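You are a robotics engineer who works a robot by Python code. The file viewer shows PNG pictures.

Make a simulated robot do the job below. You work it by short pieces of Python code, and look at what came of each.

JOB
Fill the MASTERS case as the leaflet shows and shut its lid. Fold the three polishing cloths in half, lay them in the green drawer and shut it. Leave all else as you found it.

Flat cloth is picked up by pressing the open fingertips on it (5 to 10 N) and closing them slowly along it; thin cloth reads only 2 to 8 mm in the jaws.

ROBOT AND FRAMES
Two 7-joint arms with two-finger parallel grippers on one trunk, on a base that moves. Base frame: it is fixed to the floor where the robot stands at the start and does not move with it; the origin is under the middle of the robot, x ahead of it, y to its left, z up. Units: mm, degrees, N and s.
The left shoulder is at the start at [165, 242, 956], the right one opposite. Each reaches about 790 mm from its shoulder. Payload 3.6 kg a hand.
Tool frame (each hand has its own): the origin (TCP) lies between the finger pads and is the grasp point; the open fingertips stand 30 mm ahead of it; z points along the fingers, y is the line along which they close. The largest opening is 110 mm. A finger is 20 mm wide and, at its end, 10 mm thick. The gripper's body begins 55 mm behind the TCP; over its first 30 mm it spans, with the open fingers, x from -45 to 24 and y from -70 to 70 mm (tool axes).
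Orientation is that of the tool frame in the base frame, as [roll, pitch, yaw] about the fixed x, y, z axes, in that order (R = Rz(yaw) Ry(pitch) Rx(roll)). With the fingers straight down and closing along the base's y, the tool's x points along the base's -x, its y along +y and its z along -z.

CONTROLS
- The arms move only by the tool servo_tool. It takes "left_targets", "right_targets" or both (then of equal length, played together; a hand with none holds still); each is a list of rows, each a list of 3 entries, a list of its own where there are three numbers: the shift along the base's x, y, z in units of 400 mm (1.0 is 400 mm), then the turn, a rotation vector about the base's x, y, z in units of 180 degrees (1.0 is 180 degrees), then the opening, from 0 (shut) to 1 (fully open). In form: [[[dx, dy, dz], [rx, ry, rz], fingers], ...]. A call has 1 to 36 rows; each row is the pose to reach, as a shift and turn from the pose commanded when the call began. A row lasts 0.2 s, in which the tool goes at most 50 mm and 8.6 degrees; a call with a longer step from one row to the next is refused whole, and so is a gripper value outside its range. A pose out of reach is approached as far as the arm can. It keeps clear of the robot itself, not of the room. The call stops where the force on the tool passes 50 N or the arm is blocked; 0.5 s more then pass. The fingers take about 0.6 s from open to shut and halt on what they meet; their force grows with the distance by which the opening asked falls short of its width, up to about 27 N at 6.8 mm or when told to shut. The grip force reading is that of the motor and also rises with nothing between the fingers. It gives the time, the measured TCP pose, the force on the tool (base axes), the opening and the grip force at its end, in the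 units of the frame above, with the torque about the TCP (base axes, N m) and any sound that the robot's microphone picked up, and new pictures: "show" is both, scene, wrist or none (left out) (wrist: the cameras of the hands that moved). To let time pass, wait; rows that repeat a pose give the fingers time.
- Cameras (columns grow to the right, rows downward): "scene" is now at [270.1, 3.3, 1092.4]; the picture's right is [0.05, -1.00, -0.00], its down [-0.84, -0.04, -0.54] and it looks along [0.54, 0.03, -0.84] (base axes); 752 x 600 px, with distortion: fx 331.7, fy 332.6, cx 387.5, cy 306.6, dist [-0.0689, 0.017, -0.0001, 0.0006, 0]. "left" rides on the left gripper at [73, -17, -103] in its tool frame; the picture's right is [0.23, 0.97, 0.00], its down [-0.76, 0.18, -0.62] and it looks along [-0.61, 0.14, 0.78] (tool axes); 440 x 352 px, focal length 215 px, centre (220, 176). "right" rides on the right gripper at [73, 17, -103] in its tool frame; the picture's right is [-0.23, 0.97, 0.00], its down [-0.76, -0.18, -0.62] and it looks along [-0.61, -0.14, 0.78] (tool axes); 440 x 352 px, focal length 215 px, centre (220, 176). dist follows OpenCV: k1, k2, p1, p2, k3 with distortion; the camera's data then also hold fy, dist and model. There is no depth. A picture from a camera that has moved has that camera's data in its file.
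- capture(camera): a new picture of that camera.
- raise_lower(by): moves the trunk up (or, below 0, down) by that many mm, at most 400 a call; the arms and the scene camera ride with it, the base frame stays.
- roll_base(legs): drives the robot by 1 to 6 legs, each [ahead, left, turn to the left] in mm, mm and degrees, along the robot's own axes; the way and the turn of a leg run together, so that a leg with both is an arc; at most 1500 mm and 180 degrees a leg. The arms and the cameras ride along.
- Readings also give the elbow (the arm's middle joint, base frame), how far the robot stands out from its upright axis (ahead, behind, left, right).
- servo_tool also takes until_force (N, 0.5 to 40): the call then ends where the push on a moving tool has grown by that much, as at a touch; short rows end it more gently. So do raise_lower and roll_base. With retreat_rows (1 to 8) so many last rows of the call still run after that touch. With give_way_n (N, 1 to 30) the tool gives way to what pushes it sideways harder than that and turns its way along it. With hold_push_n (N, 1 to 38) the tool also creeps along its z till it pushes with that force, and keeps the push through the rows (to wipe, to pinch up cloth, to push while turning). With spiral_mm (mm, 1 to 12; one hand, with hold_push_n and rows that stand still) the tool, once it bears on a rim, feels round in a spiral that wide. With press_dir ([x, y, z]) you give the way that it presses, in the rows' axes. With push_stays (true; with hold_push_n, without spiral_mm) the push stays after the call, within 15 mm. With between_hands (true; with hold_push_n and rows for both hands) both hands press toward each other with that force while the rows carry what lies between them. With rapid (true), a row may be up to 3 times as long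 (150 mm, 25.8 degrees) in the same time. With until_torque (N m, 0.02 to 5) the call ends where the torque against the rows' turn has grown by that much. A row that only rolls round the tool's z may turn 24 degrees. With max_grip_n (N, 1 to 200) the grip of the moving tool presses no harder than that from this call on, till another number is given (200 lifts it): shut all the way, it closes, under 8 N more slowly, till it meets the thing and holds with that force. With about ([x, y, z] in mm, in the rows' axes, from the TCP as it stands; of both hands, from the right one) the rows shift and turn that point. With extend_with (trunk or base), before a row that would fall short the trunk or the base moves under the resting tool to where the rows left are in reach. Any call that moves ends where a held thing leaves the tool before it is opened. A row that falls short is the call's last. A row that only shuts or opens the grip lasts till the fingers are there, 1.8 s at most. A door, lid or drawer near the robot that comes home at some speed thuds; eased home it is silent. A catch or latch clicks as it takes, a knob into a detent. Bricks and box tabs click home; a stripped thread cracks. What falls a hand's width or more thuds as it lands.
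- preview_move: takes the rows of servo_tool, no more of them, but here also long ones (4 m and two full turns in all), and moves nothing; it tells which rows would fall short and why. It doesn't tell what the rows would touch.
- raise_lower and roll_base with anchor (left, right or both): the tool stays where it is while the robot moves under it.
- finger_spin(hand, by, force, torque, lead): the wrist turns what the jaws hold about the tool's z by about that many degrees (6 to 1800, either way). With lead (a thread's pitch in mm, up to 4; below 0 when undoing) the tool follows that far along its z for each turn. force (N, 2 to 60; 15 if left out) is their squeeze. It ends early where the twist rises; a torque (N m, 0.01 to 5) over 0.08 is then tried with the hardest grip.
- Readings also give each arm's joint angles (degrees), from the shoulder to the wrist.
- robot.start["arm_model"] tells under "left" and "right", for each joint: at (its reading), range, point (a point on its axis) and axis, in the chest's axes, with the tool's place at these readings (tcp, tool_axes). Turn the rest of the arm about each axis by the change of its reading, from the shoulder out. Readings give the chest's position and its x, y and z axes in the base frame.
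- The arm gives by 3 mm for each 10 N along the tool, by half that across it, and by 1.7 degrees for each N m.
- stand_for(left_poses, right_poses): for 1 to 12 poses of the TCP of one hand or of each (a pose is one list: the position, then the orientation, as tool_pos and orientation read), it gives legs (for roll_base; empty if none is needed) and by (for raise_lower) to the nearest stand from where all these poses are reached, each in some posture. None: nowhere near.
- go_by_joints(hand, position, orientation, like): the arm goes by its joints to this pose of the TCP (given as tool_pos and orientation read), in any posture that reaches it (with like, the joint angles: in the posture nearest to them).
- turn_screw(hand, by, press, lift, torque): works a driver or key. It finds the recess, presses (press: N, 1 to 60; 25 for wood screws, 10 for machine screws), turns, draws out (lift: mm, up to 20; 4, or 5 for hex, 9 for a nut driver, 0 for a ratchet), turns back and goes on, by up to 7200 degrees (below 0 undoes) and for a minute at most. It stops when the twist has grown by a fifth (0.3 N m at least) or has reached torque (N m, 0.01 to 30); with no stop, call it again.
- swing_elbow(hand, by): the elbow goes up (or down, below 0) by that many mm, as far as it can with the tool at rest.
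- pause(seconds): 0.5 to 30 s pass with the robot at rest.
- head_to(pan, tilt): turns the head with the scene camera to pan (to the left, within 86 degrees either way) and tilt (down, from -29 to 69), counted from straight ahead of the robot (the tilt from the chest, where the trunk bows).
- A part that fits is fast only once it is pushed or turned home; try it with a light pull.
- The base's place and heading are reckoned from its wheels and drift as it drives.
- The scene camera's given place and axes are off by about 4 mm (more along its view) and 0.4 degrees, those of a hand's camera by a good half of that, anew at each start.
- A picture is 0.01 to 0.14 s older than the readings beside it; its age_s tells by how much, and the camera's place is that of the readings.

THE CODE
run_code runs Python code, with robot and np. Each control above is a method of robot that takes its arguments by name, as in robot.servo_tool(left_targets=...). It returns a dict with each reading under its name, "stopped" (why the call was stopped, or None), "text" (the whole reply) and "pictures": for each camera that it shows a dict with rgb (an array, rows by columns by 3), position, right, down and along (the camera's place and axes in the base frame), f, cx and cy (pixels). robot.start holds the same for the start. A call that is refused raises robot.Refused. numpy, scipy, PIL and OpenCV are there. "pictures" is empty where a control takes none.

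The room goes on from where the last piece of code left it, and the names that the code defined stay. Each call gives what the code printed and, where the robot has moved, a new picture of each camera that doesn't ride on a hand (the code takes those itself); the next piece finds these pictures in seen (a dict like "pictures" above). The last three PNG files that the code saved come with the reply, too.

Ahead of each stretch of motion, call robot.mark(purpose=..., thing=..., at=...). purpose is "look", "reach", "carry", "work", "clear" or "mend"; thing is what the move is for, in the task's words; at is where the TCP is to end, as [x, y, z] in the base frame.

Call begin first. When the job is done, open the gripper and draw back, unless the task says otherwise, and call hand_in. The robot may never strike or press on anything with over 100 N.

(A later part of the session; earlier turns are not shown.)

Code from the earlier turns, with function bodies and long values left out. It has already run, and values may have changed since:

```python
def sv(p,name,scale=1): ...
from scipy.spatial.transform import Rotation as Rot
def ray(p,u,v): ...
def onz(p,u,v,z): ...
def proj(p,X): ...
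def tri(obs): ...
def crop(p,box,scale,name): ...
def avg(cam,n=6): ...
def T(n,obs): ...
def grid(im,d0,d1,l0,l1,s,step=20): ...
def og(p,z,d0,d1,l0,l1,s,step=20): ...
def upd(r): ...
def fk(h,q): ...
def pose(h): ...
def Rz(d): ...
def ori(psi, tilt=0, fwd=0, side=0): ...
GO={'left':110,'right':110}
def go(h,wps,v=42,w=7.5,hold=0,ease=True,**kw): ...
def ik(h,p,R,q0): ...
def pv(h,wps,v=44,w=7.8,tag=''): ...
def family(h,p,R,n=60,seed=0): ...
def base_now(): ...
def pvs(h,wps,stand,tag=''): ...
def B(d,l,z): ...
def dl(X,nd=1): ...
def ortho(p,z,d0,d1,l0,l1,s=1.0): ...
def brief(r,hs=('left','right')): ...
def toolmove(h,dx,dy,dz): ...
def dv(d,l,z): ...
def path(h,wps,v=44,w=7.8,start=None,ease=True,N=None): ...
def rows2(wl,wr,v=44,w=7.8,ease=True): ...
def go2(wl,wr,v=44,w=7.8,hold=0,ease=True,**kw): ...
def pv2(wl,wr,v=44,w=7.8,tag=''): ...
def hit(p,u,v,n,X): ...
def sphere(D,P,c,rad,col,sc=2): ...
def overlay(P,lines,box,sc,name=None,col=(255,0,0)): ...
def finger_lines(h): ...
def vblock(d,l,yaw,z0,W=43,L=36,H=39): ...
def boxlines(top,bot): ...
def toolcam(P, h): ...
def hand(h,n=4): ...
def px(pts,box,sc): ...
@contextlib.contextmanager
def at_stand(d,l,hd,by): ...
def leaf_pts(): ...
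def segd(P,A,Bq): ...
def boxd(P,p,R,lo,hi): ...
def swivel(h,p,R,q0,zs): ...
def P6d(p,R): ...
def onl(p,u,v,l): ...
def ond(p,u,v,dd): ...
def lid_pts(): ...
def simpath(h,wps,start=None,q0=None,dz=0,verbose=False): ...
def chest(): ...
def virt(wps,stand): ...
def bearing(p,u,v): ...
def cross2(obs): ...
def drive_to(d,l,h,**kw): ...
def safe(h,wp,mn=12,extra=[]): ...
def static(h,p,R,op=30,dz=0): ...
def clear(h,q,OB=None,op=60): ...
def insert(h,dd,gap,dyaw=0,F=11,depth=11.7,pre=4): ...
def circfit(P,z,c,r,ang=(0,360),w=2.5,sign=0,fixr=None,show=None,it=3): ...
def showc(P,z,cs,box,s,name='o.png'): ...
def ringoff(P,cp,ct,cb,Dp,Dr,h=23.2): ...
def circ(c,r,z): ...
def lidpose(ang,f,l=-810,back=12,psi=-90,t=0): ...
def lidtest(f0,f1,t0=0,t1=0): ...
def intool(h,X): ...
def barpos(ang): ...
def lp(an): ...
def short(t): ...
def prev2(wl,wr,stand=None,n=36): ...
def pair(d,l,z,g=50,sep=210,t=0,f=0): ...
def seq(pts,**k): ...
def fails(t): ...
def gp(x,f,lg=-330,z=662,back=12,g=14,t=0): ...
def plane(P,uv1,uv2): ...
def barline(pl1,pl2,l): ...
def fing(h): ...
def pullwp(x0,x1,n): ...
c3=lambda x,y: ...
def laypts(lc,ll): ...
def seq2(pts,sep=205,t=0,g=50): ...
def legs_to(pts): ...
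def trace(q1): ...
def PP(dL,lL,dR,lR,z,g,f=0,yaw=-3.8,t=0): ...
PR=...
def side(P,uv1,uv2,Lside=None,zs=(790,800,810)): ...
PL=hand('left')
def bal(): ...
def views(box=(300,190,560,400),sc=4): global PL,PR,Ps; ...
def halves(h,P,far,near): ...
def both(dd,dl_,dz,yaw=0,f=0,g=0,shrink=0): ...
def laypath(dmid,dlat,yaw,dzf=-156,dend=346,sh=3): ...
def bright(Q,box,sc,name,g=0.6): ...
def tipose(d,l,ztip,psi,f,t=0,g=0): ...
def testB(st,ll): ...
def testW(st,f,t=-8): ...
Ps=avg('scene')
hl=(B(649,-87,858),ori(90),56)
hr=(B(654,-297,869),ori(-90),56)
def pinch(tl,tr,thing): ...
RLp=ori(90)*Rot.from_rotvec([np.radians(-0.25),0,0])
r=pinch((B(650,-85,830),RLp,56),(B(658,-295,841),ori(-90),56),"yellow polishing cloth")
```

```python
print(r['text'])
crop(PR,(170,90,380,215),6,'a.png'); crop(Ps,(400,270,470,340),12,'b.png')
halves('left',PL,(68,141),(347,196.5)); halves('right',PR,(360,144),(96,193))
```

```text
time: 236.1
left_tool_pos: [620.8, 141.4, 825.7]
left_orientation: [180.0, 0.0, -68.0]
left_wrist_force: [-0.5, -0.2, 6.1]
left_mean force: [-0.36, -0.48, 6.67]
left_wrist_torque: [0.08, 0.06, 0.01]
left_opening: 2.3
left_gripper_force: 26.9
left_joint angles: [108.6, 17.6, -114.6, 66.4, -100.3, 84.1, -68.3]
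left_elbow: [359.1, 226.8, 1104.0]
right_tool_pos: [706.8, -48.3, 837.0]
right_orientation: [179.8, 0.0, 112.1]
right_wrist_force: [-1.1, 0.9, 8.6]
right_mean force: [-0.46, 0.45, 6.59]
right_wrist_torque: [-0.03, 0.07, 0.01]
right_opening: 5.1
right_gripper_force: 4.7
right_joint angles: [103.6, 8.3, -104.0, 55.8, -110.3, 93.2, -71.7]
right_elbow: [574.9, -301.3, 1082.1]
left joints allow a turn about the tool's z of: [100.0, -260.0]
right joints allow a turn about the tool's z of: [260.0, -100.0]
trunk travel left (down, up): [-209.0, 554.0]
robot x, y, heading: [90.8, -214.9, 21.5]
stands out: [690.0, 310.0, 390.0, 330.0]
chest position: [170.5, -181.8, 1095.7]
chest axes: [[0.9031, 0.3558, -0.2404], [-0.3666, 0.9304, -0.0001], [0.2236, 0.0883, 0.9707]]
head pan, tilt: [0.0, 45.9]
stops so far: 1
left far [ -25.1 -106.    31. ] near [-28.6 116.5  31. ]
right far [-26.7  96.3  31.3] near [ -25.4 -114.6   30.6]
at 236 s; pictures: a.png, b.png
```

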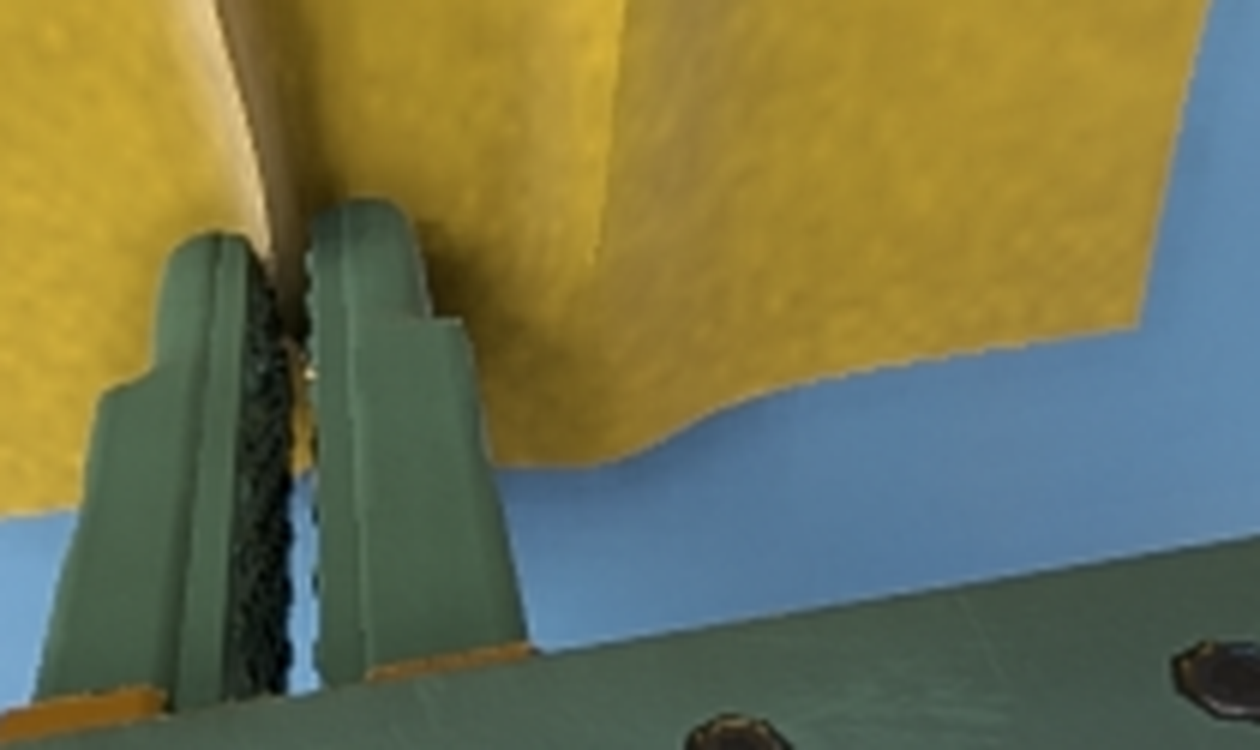

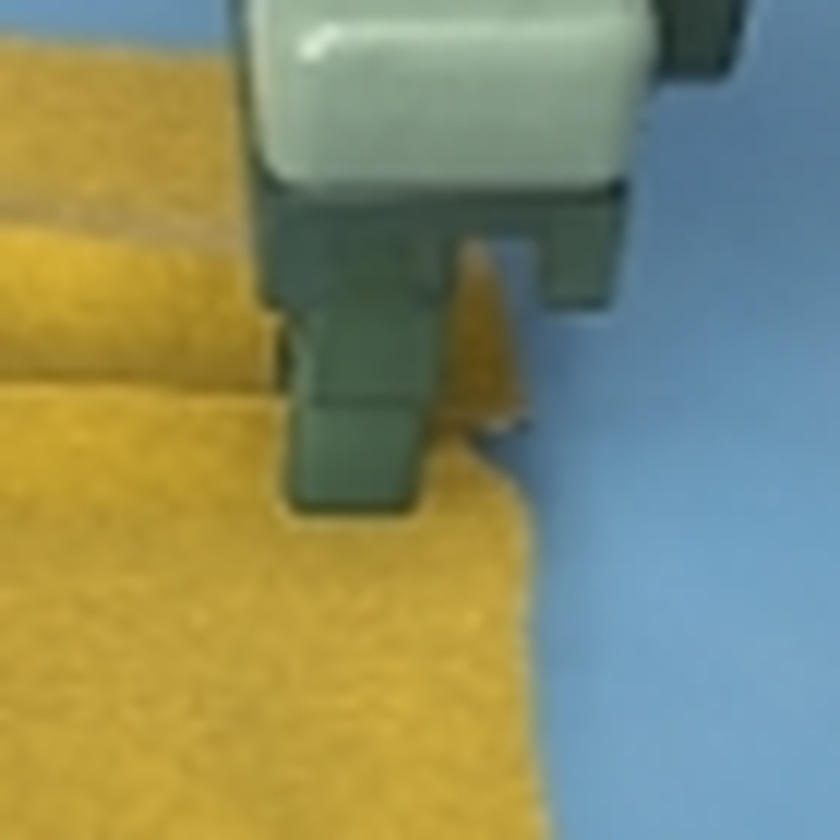

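```python
r=upd(robot.servo_tool(right_targets=[[[0,0,0],[0,0,0],0.0]])); print(r['stopped'],r['time']); bal()
views((240,190,520,400),4)
```

```text
None 236.4
left dl [649.7 -85.5 825.6] F [-0.6  0.   6.9] mean [-0.63, -0.21, 6.69] Tq tool [-0.037 -0.069 -0.01 ] open 2.3 gf 27.5
right dl [ 658.4 -293.6  837. ] F [-0.5  1.5  8.3] mean [-0.85, 1.03, 8.36] Tq tool [ 0.056 -0.031 -0.02 ] open 5.1 gf 4.1
at 236 s; pictures: scene, a.png, b.png
```

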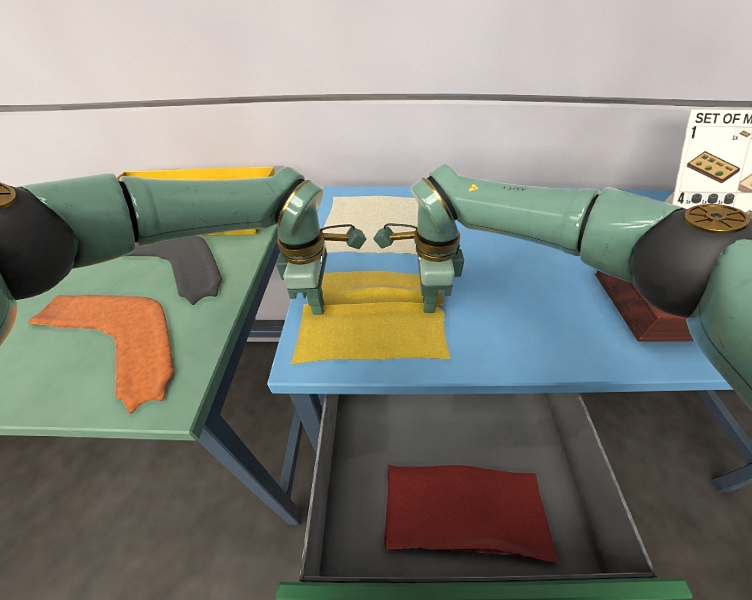

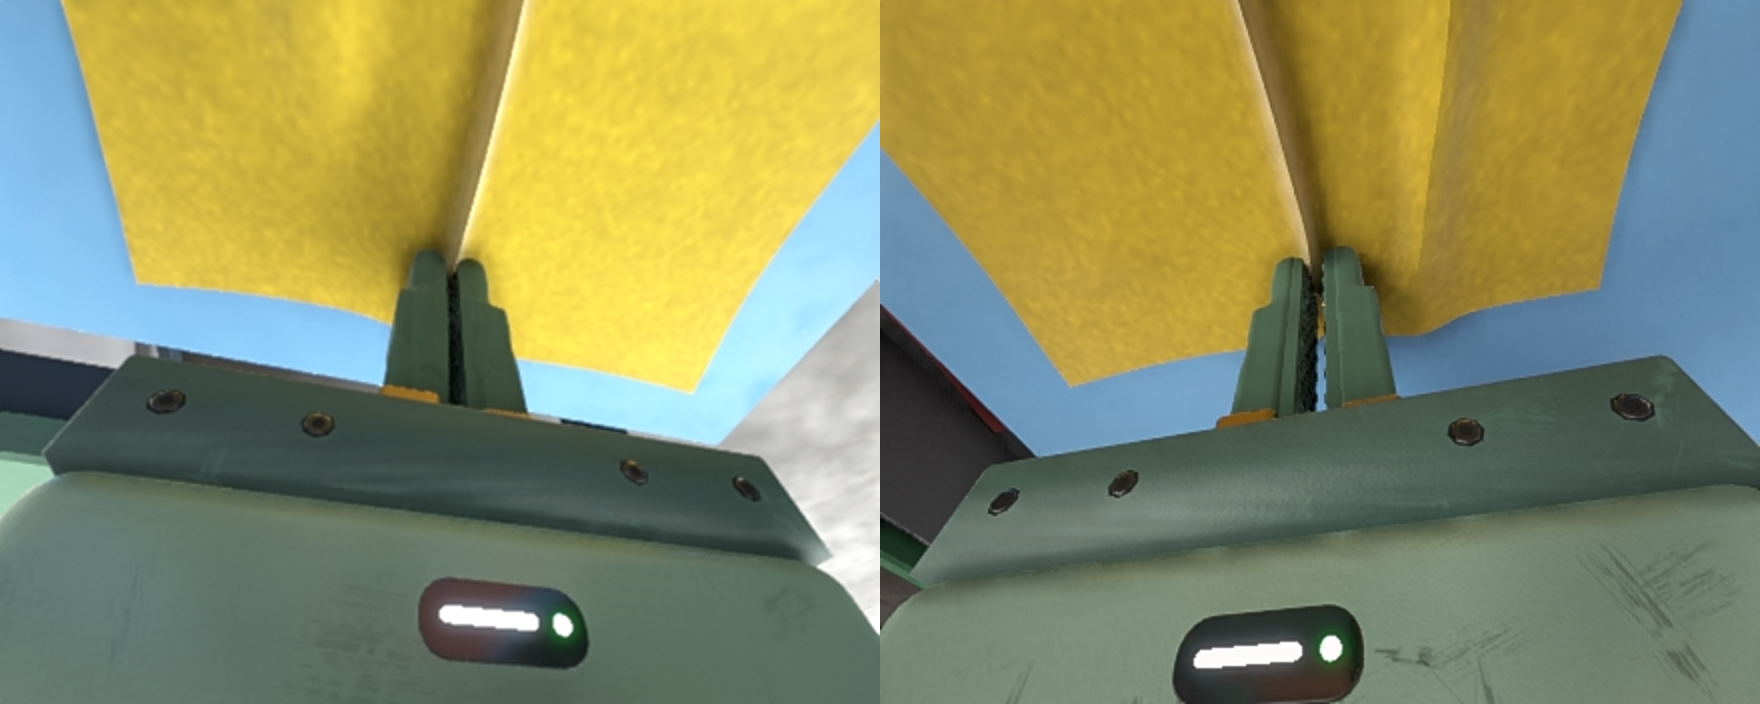

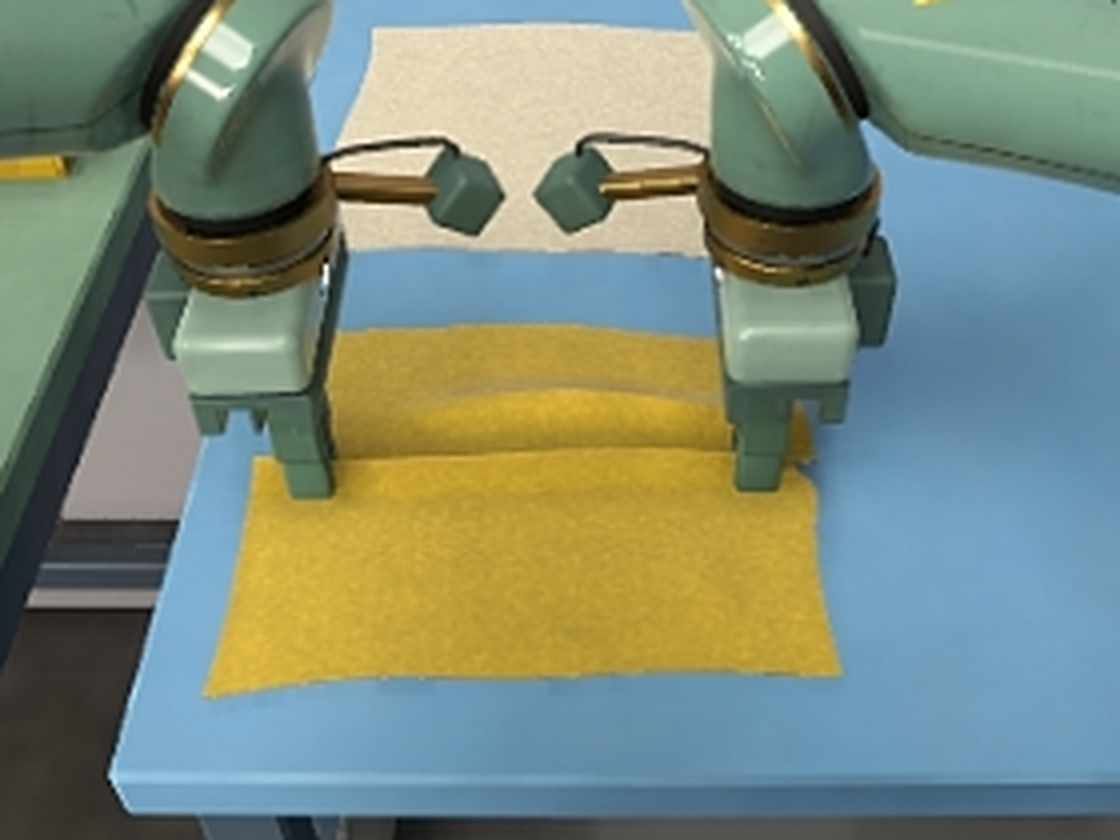

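```python
robot.mark(purpose="mend",thing="yellow polishing cloth",at=list(pose('right')[0]))
r=upd(robot.servo_tool(right_targets=[[[0,0,0],[0,0,0],0.0]]*2,max_grip_n=26)); print(r['stopped'],r['time']); bal()
```

```text
None 236.9
left dl [649.7 -85.5 825.6] F [-0.5  0.1  6.8] mean [-0.72, -0.18, 6.84] Tq tool [-0.052 -0.086 -0.   ] open 2.3 gf 26.7
right dl [ 658.4 -293.6  837. ] F [-0.3  1.   8.5] mean [-0.84, 1.01, 8.44] Tq tool [ 0.082  0.012 -0.02 ] open 5.1 gf 4.2
at 237 s; pictures: scene
```

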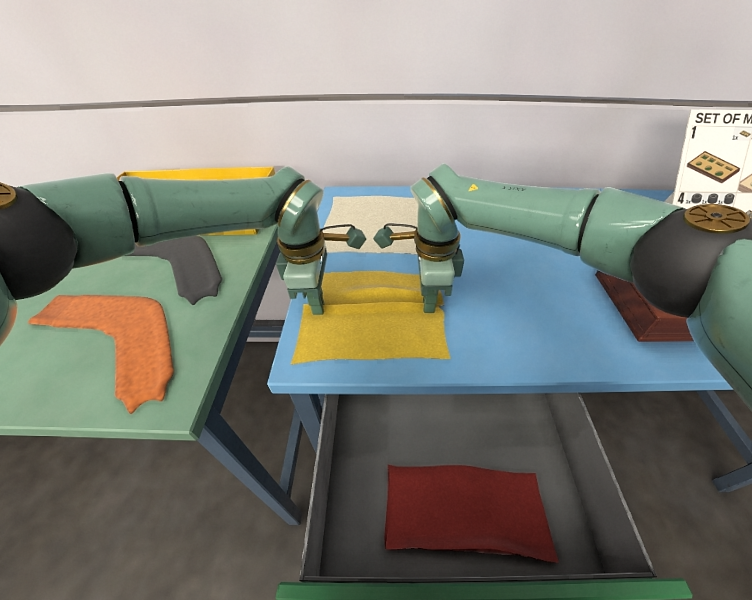

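```python
rows=[[[0,0,3/400],[0,0,0],0.0],[[0,0,3/400],[0,0,0],13/110],[[0,0,3/400],[0,0,0],13/110],[[0,0,3/400],[0,0,0],0.0]]
r=upd(robot.servo_tool(right_targets=rows,max_grip_n=200)); print(r['stopped'],r['time']); bal()
views((240,190,520,400),4)
```

```text
None 242.8
left dl [649.8 -85.5 825.6] F [-1.6  0.2  7.4] mean [-1.46, -0.31, 7.31] Tq tool [-0.022 -0.106 -0.01 ] open 2.3 gf 26.6
right dl [ 658.2 -293.4  837.1] F [-0.2  1.1  2.8] mean [-0.55, 1.02, 2.85] Tq tool [ 0.08   0.043 -0.04 ] open 2.9 gf 5.5
at 243 s; pictures: scene, a.png, b.png
```

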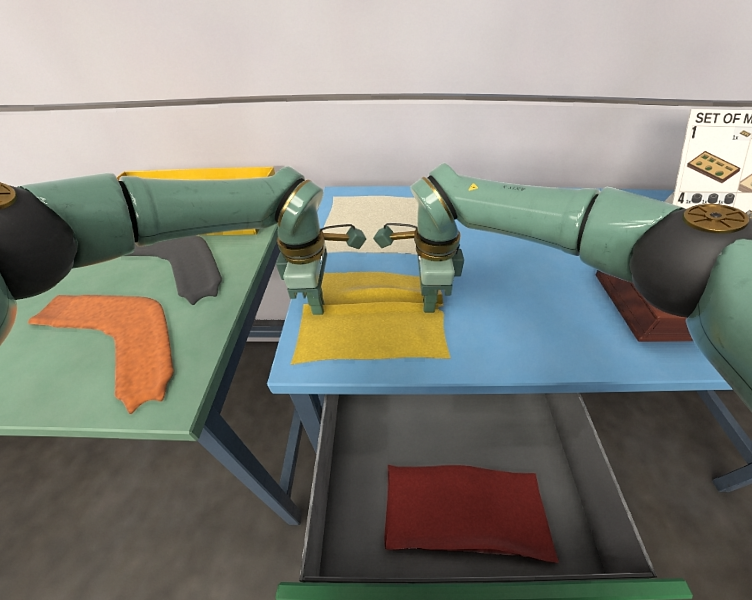

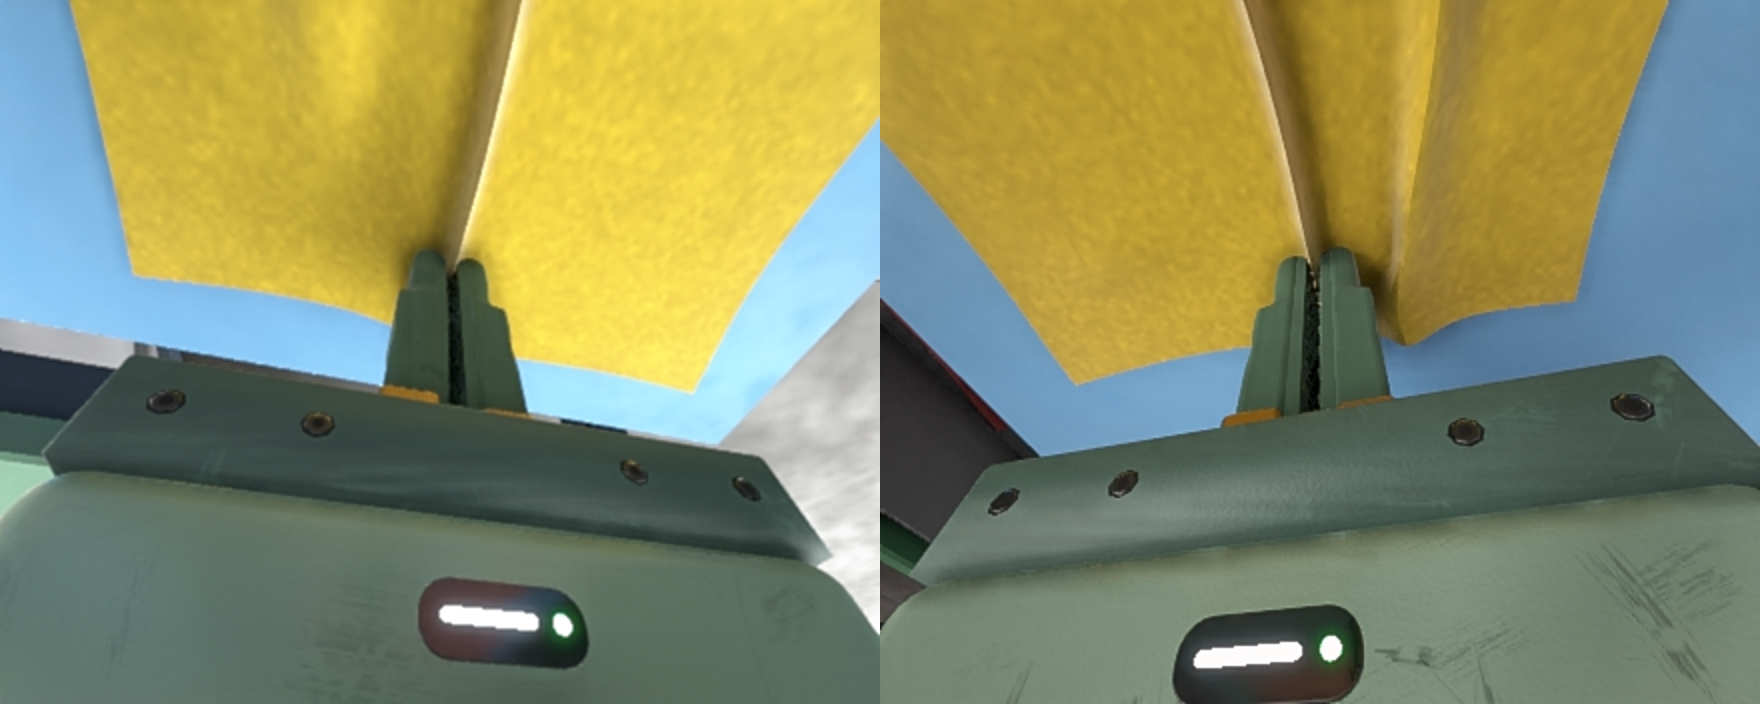

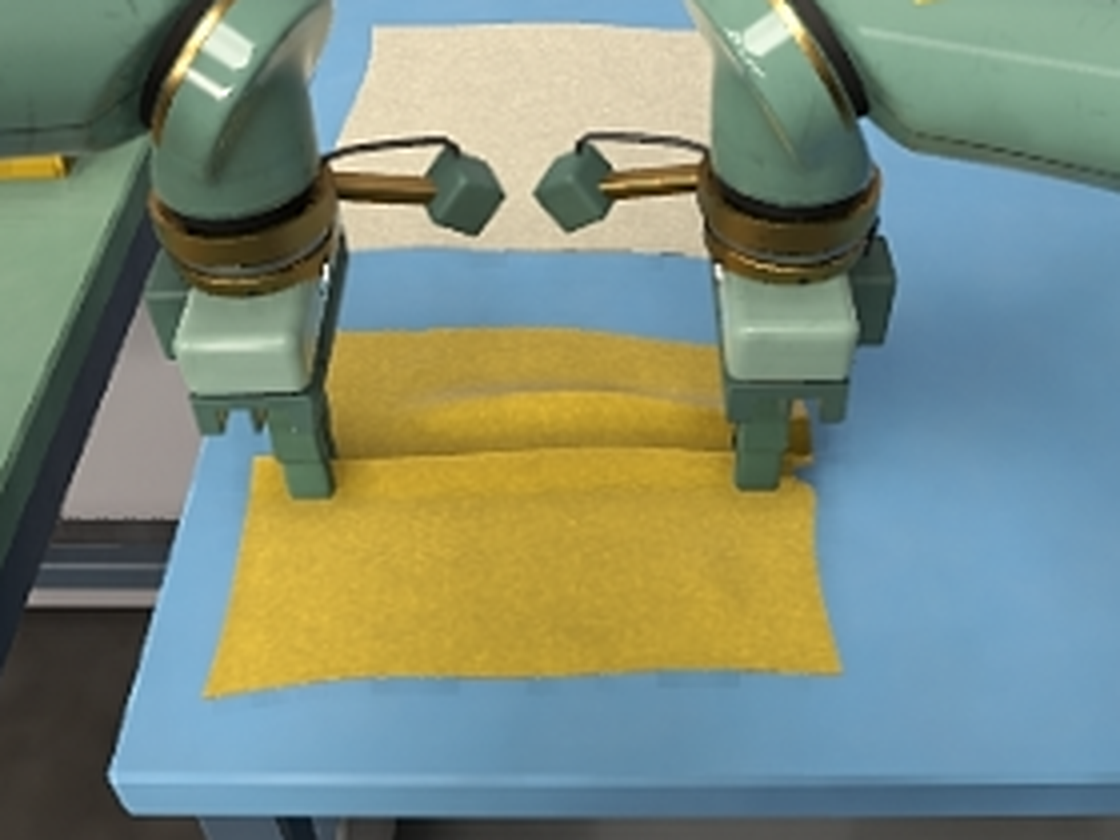

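```python
GRIP={h:pose(h) for h in ('left','right')}
w=[both(0,0,27,shrink=1)]
robot.mark(purpose="work",thing="yellow polishing cloth",at=list(both(-10,0,135)[0][0]))
r=go2([x[0] for x in w],[x[1] for x in w],v=14); bal()
views((240,190,520,400),4)
```

```text
t 243.9 stopped: None
left dl [650.1 -85.4 849.5] ori [179.9, -0.1, -68.0] F [0.4, -1.2, -0.2] Tq [-0.01, -0.02, -0.01] open 2.3 gf 26.4 q [111.4, 18.3, -114.3, 67.8, -99.6, 86.4, -69.1] elb [ 437.   95. 1118.]
right dl [ 658.1 -293.5  862.9] ori [-179.8, -0.2, 112.1] F [-0.3, 1.1, 0.1] Tq [0.04, 0.04, 0.01] open 2.9 gf 5.0 q [106.5, 8.8, -103.9, 57.0, -109.3, 96.0, -72.6] elb [ 442. -481. 1098.]
  | left joints allow a turn about the tool's z of: [100.0, -260.0]
  | right joints allow a turn about the tool's z of: [260.0, -100.0]
  | stops so far: 1
left dl [650.1 -85.4 849.5] F [-0.1 -1.3 -0.2] mean [-1.46, -0.31, 7.31] Tq tool [0.015 0.017 0.01 ] open 2.3 gf 26.4
right dl [ 658.1 -293.5  862.9] F [0.1 1.1 0.1] mean [-0.55, 1.02, 2.85] Tq tool [ 0.022  0.052 -0.01 ] open 2.9 gf 5.0
at 244 s; pictures: scene, a.png, b.png
```

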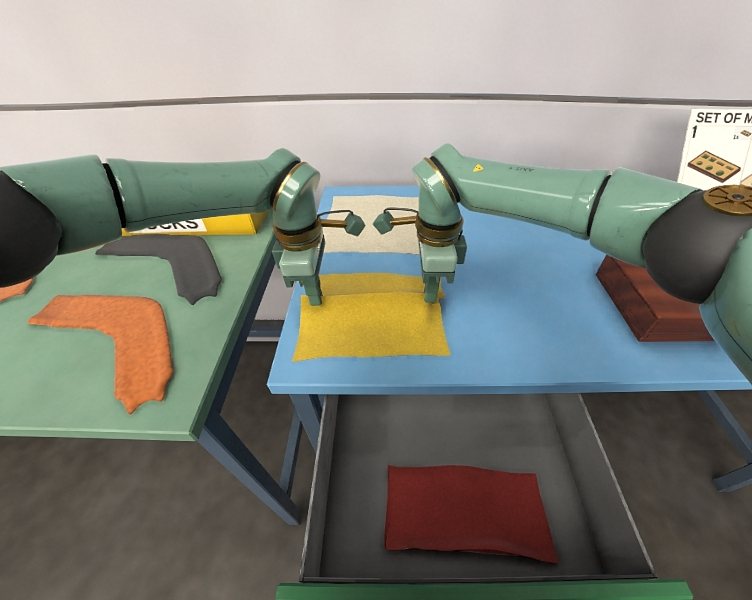

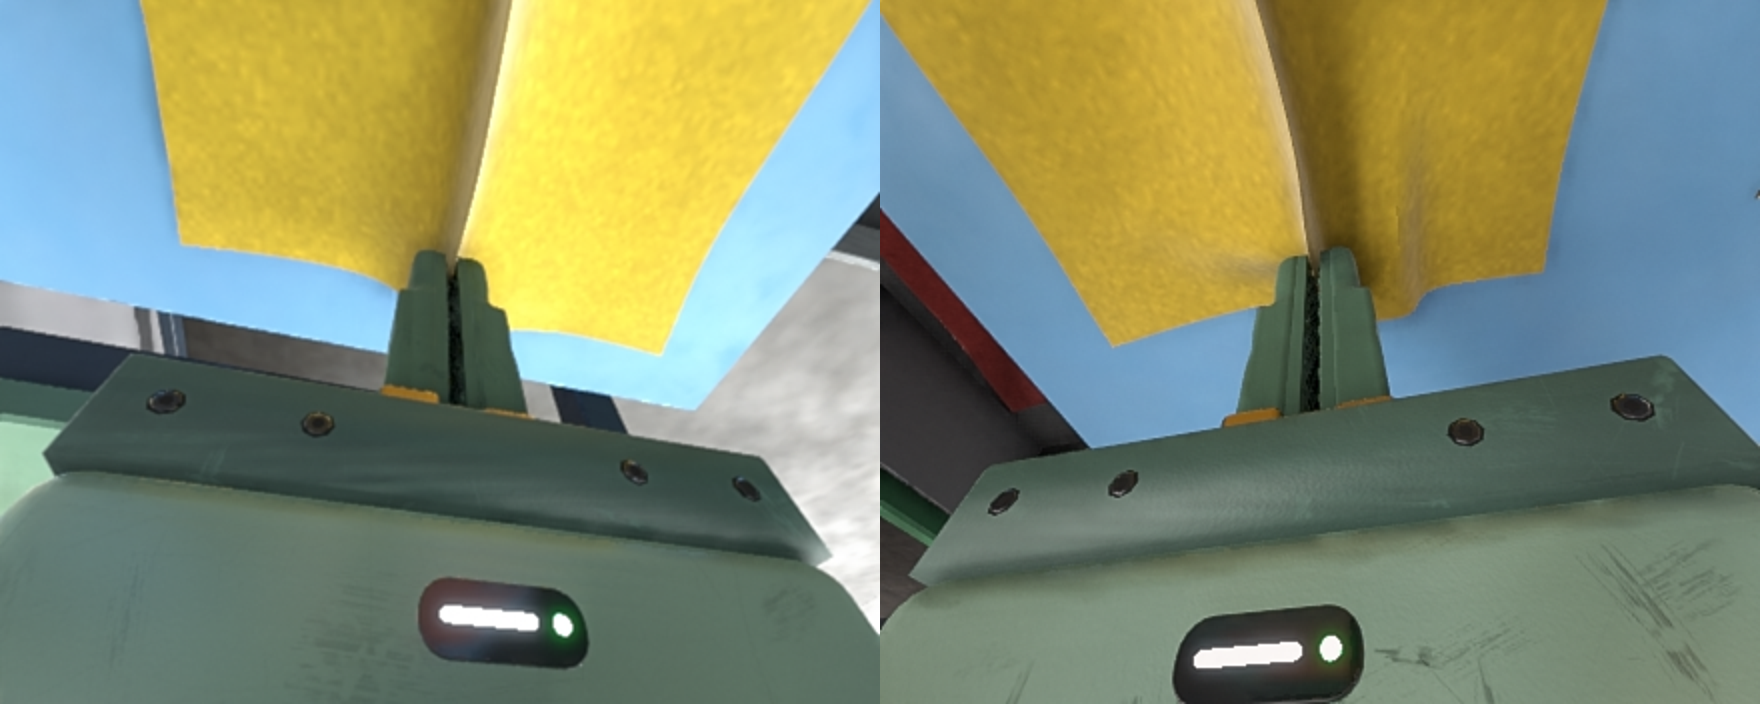

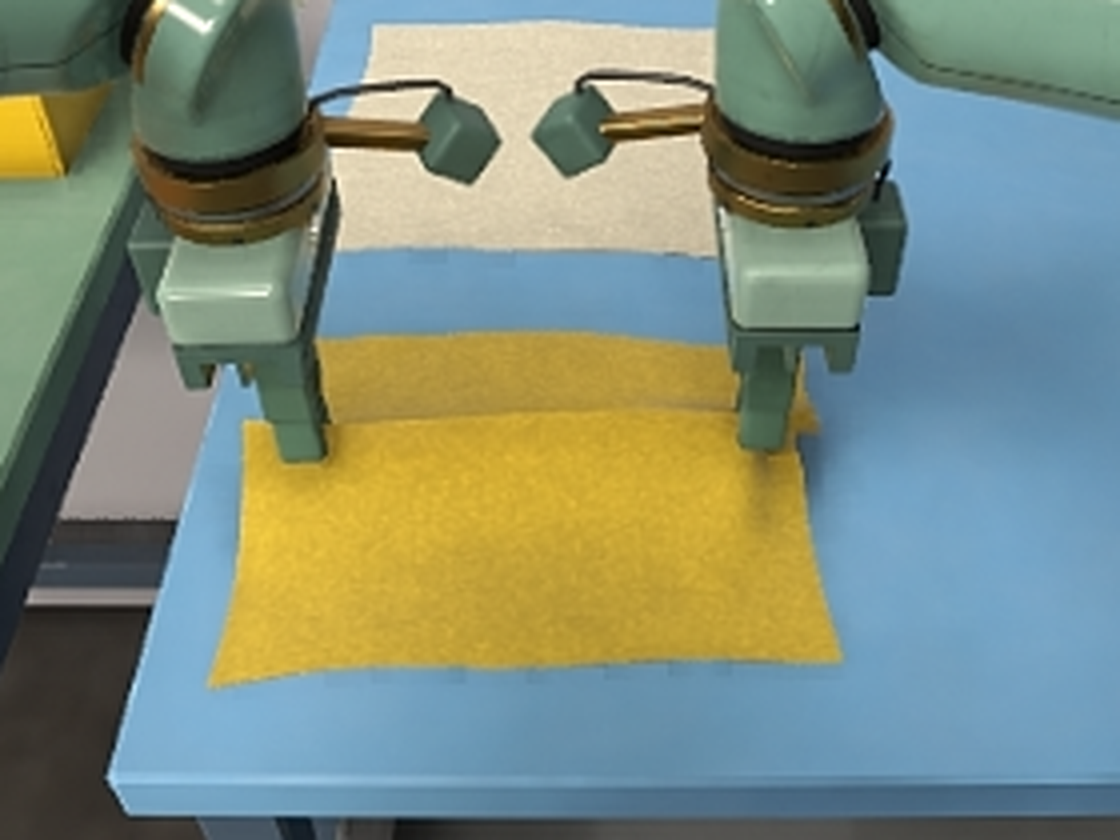

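```python
w=[both(0,0,85,shrink=3),both(-12,-5,135,shrink=3.5)]
r=go2([x[0] for x in w],[x[1] for x in w],v=22); bal()
views((230,140,520,400),4)
```

```text
t 245.7 stopped: None
left dl [637.5 -91.9 960.6] ori [179.9, -0.1, -67.7] F [0.2, -0.1, 0.1] Tq [0.0, 0.01, -0.02] open 2.3 gf 27.2 q [123.7, 19.3, -112.8, 71.6, -96.8, 97.8, -72.2] elb [ 423.  101. 1183.]
right dl [ 646.  -296.7  972.3] ori [179.6, 0.2, 112.1] F [0.3, 0.5, -0.1] Tq [-0.04, 0.06, 0.0] open 2.9 gf 5.1 q [118.9, 11.0, -103.5, 61.8, -106.3, 106.3, -75.6] elb [ 432. -493. 1165.]
  | left joints allow a turn about the tool's z of: [100.0, -250.0]
  | right joints allow a turn about the tool's z of: [270.0, -90.0]
  | stops so far: 1
left dl [637.5 -91.9 960.6] F [ 0.1 -0.2  0.1] mean [-1.46, -0.31, 7.31] Tq tool [-0.009 -0.004  0.02 ] open 2.3 gf 27.2
right dl [ 646.  -296.7  972.3] F [ 0.5  0.4 -0.1] mean [-0.55, 1.02, 2.85] Tq tool [ 0.071 -0.014 -0.   ] open 2.9 gf 5.1
at 247 s; pictures: scene, a.png, b.png
```

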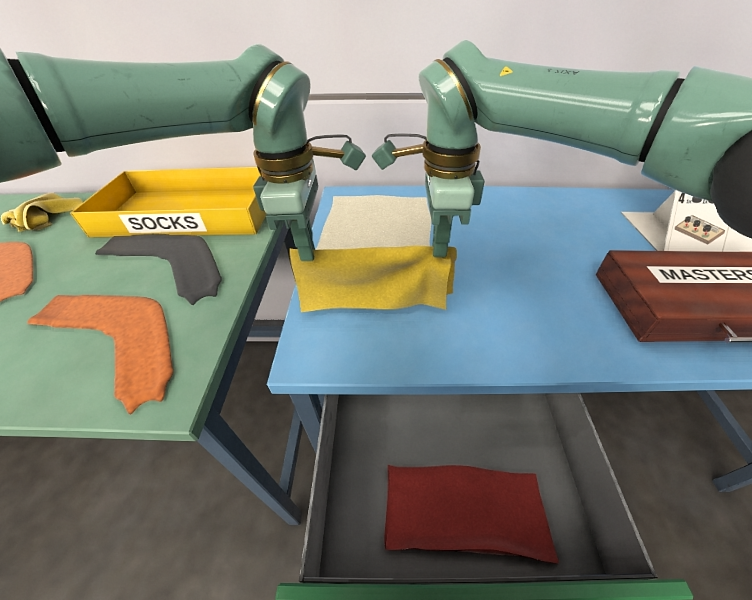

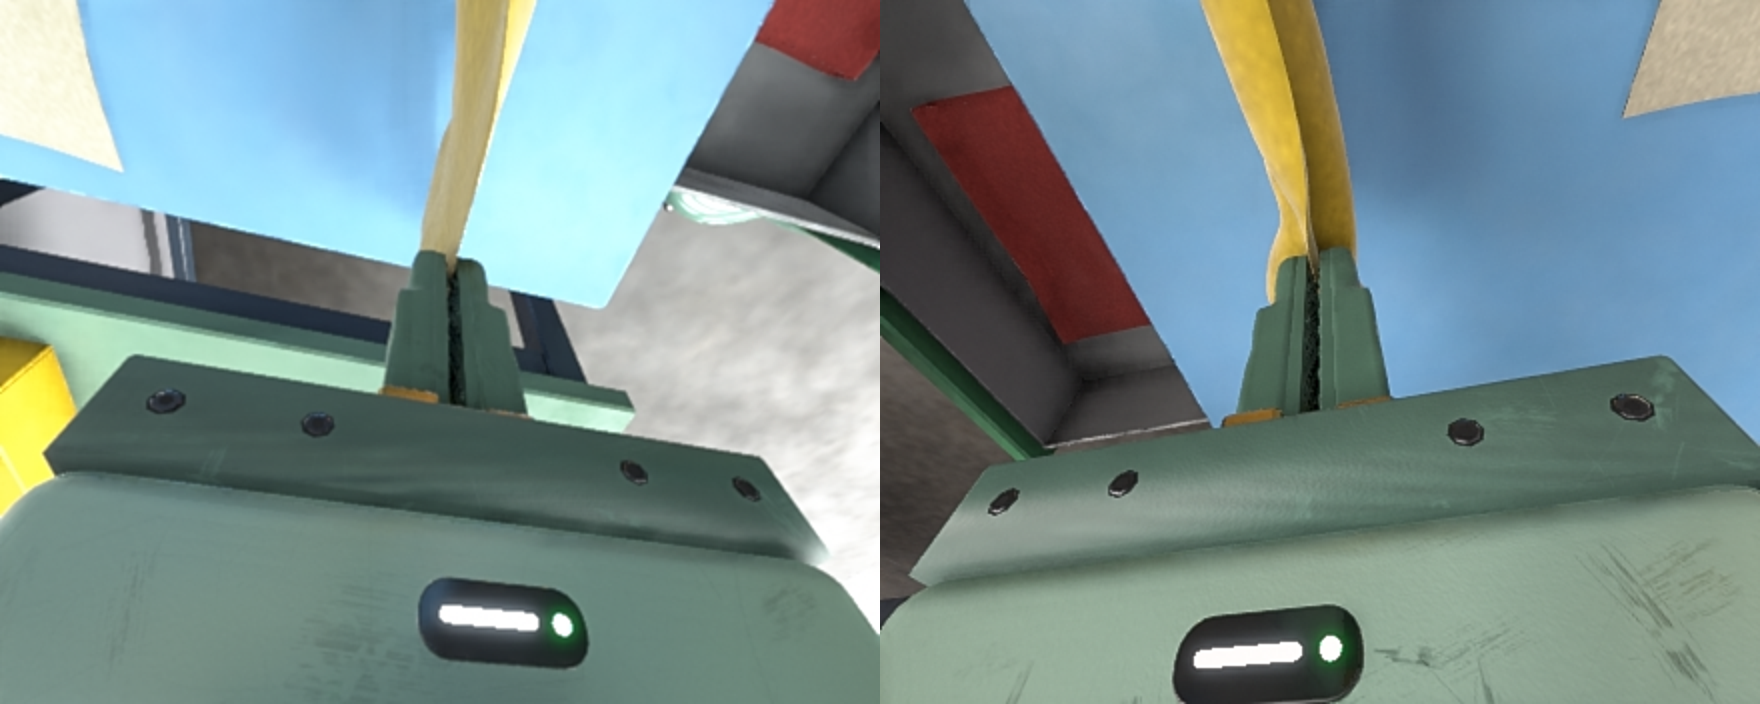

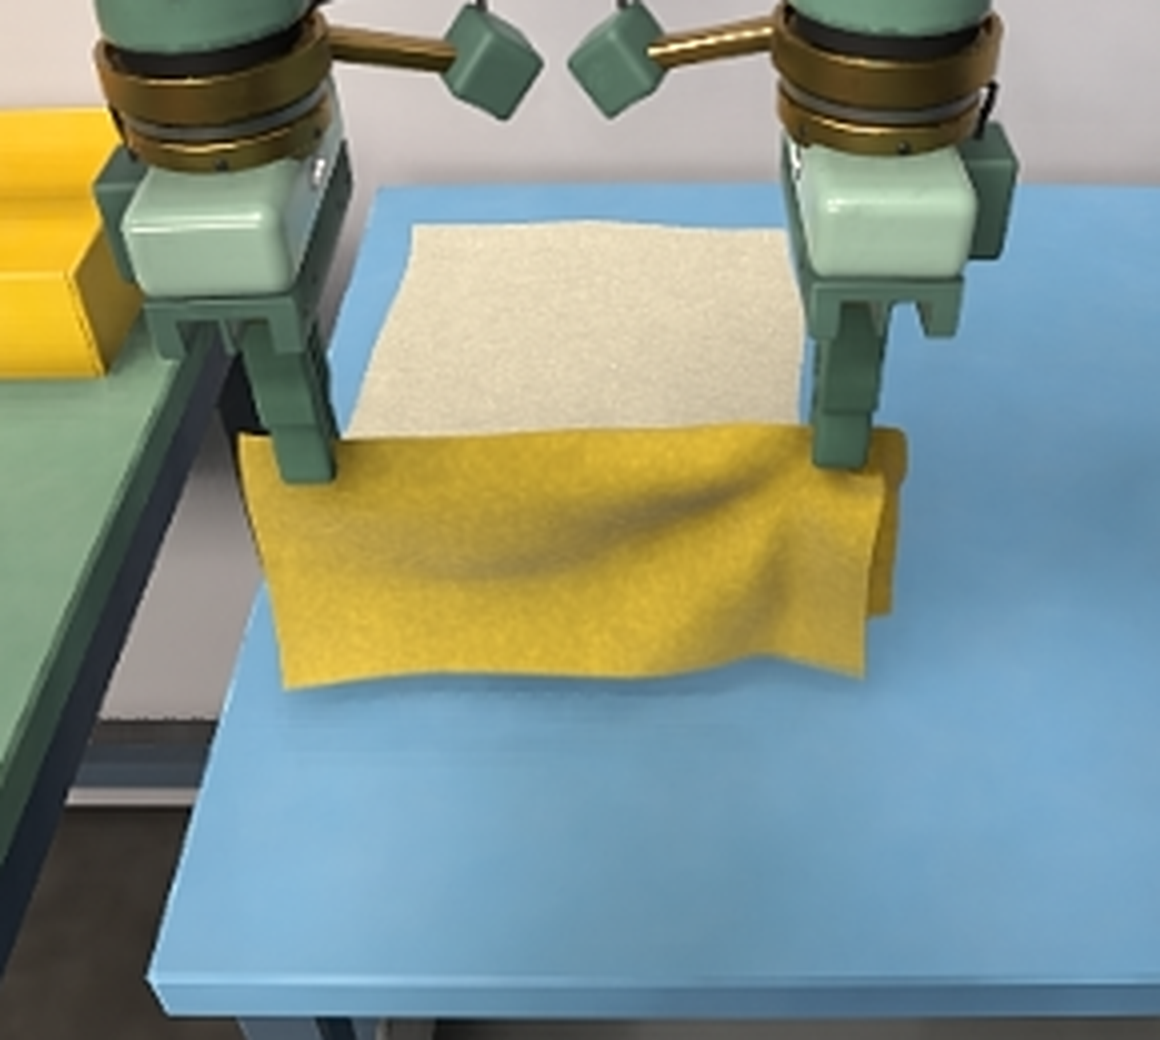

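```python
print('rim',dl(onz(Ps,303,577,750)),dl(onz(Ps,450,577.5,750)),dl(onz(Ps,652,576,750)),'edge',dl(onz(Ps,350,387,802)),dl(onz(Ps,500,386,802)))
def laypath(dmid,dlat,yaw,dzf=-150,sh=3.5,up=0):
    o=lambda d_:d_-dmid
    T_=[(545,0.55,132,3),(478,0.92,85,7),(462,1,10,10),(458,1,-30+up,10),(445,1,-44+up,9),(418,1,-62+up,5),(386,1,-90+up,0),(352,1,-122+up,-7),(324,1,dzf,-13)]
    return [both(o(d_),dlat*k,z_,yaw*k,f_,0,sh) for d_,k,z_,f_ in T_]
dm=(dl(GRIP['left'][0])[0]+dl(GRIP['right'][0])[0])/2
w=laypath(dm,-112,-0.7)
wl=[x[0] for x in w]; wr=[x[1] for x in w]
print(dm,[dl(x[0]) for x in (wl[-1],wr[-1])])
t=pv2(wl,wr,v=22)
```

```text
rim [ 261.5 -116.7  750. ] [ 260.  -292.5  750. ] [ 253.7 -538.1  750. ] edge [ 490.4 -163.1  802. ] [ 489.2 -392.1  802. ]
654.0 [array([ 321.1, -199.2,  675.7]), array([ 326.9, -403.7,  687. ])]
 25 rows: every row is in reach
at 247 s; pictures: scene
```

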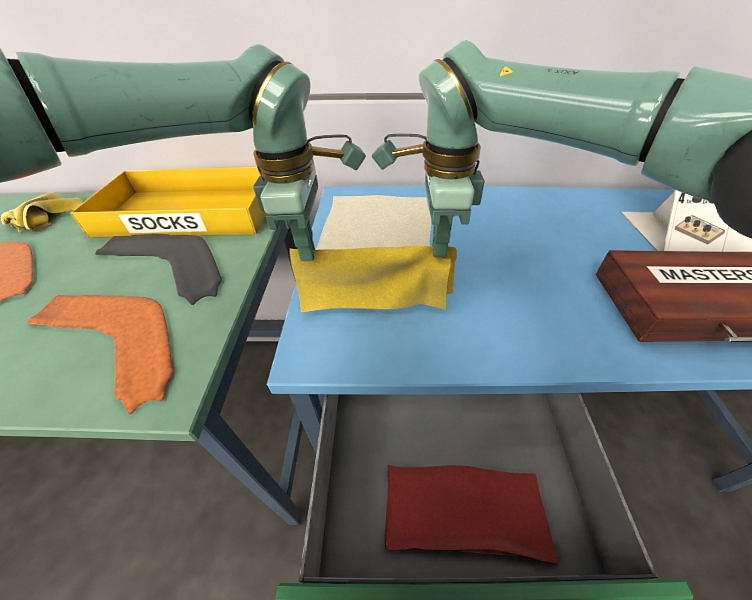

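```python
robot.mark(purpose="carry",thing="yellow polishing cloth",at=list(wl[-1][0]))
r=go2(wl,wr,v=22); bal()
views((280,380,640,600),3)
```

```text
t 252.6 stopped: None
left dl [ 321.1 -199.7  675.4] ori [166.8, 0.3, -68.9] F [0.3, 0.0, 0.8] Tq [0.0, -0.02, -0.04] open 2.3 gf 27.1 q [89.0, 8.9, -121.5, 108.8, -123.0, 72.0, -6.5] elb [431.  46. 996.]
right dl [ 326.7 -403.8  686.6] ori [-166.8, 0.0, 111.2] F [0.4, 0.1, 0.3] Tq [0.03, 0.04, 0.0] open 2.9 gf 5.7 q [84.6, 45.1, -116.9, 124.9, -135.4, 79.8, -27.1] elb [ 347. -663. 1000.]
  | left joints allow a turn about the tool's z of: [180.0, -210.0]
  | right joints allow a turn about the tool's z of: [230.0, -160.0]
  | stops so far: 1
left dl [ 321.1 -199.7  675.4] F [ 0.3 -0.1  0.8] mean [-1.46, -0.31, 7.31] Tq tool [ 0.019 -0.002  0.04 ] open 2.3 gf 27.1
right dl [ 326.7 -403.8  686.6] F [ 0.4 -0.1  0.3] mean [-0.55, 1.02, 2.85] Tq tool [ 0.026  0.041 -0.01 ] open 2.9 gf 5.7
at 253 s; pictures: scene, a.png, b.png
```

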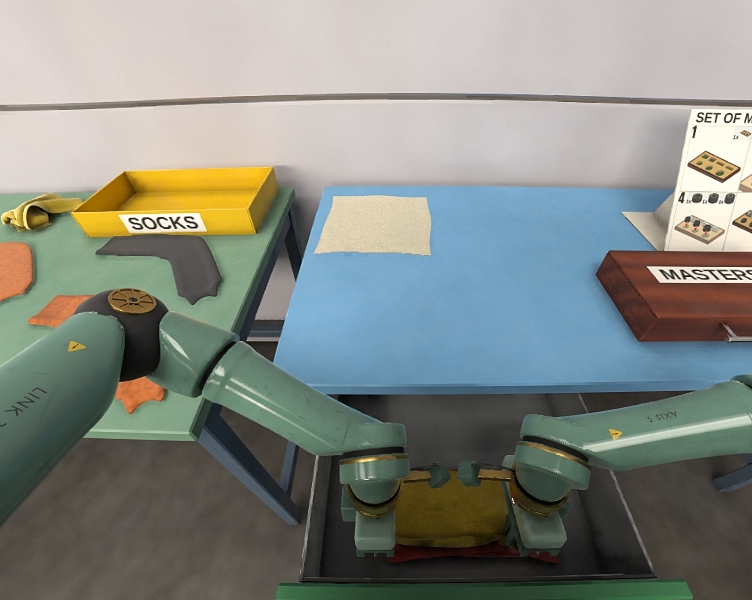

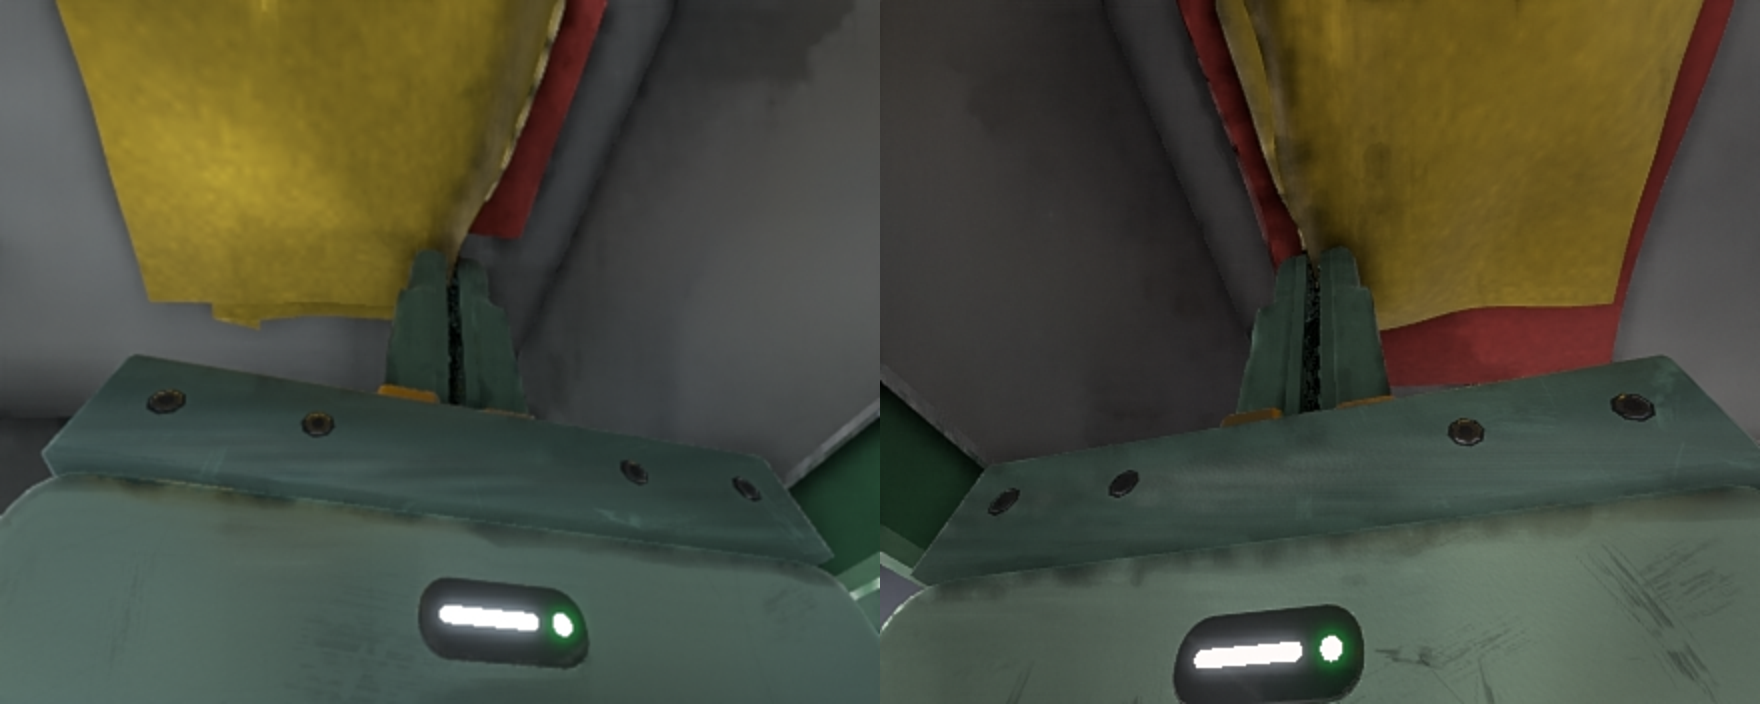

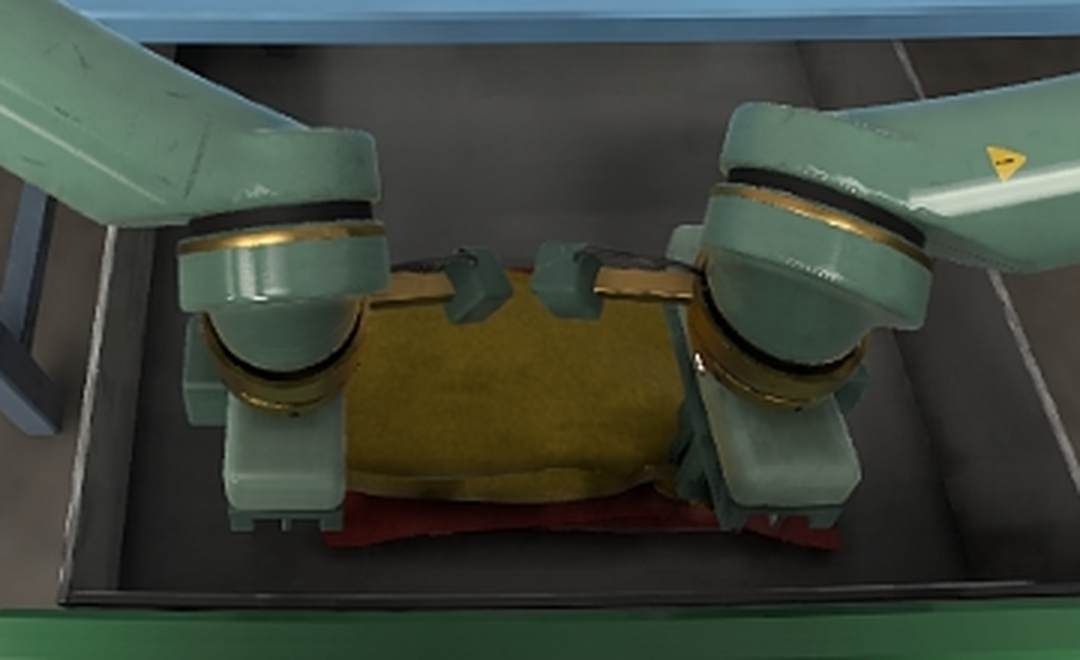

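```python
PL=hand('left',8); PR=hand('right',8)
bright(PL,(10,0,320,185),5,'a.png',0.7); bright(PR,(140,0,440,205),5,'b.png',0.7)
zf=GRIP['left'][0][2]-30-168+5
for uv in [(75,151),(106.5,152),(106.5,159),(130,164),(130,159),(195,159),(28,0),(260,119)]: print(uv,dl(onz(PL,*uv,zf))[:2])
zf=GRIP['right'][0][2]-30-168+6
for uv in [(366,151),(412,0),(250,165),(367,180),(426,0)]: print(uv,dl(onz(PR,*uv,zf))[:2])
```

```text
(75, 151) [ 411.4 -176.1]
(106.5, 152) [ 392.3 -176.5]
(106.5, 159) [ 392.9 -170.4]
(130, 164) [ 377.4 -166.5]
(130, 159) [ 377.2 -171.2]
(195, 159) [ 329.1 -173.7]
(28, 0) [ 415.3 -255.8]
(260, 119) [ 285.3 -212.9]
(366, 151) [ 413.8 -430. ]
(412, 0) [ 419.7 -350.4]
(250, 165) [ 333.9 -436. ]
(367, 180) [ 418.2 -456.3]
(426, 0) [ 424.9 -351.7]
at 253 s; pictures: a.png, b.png
```

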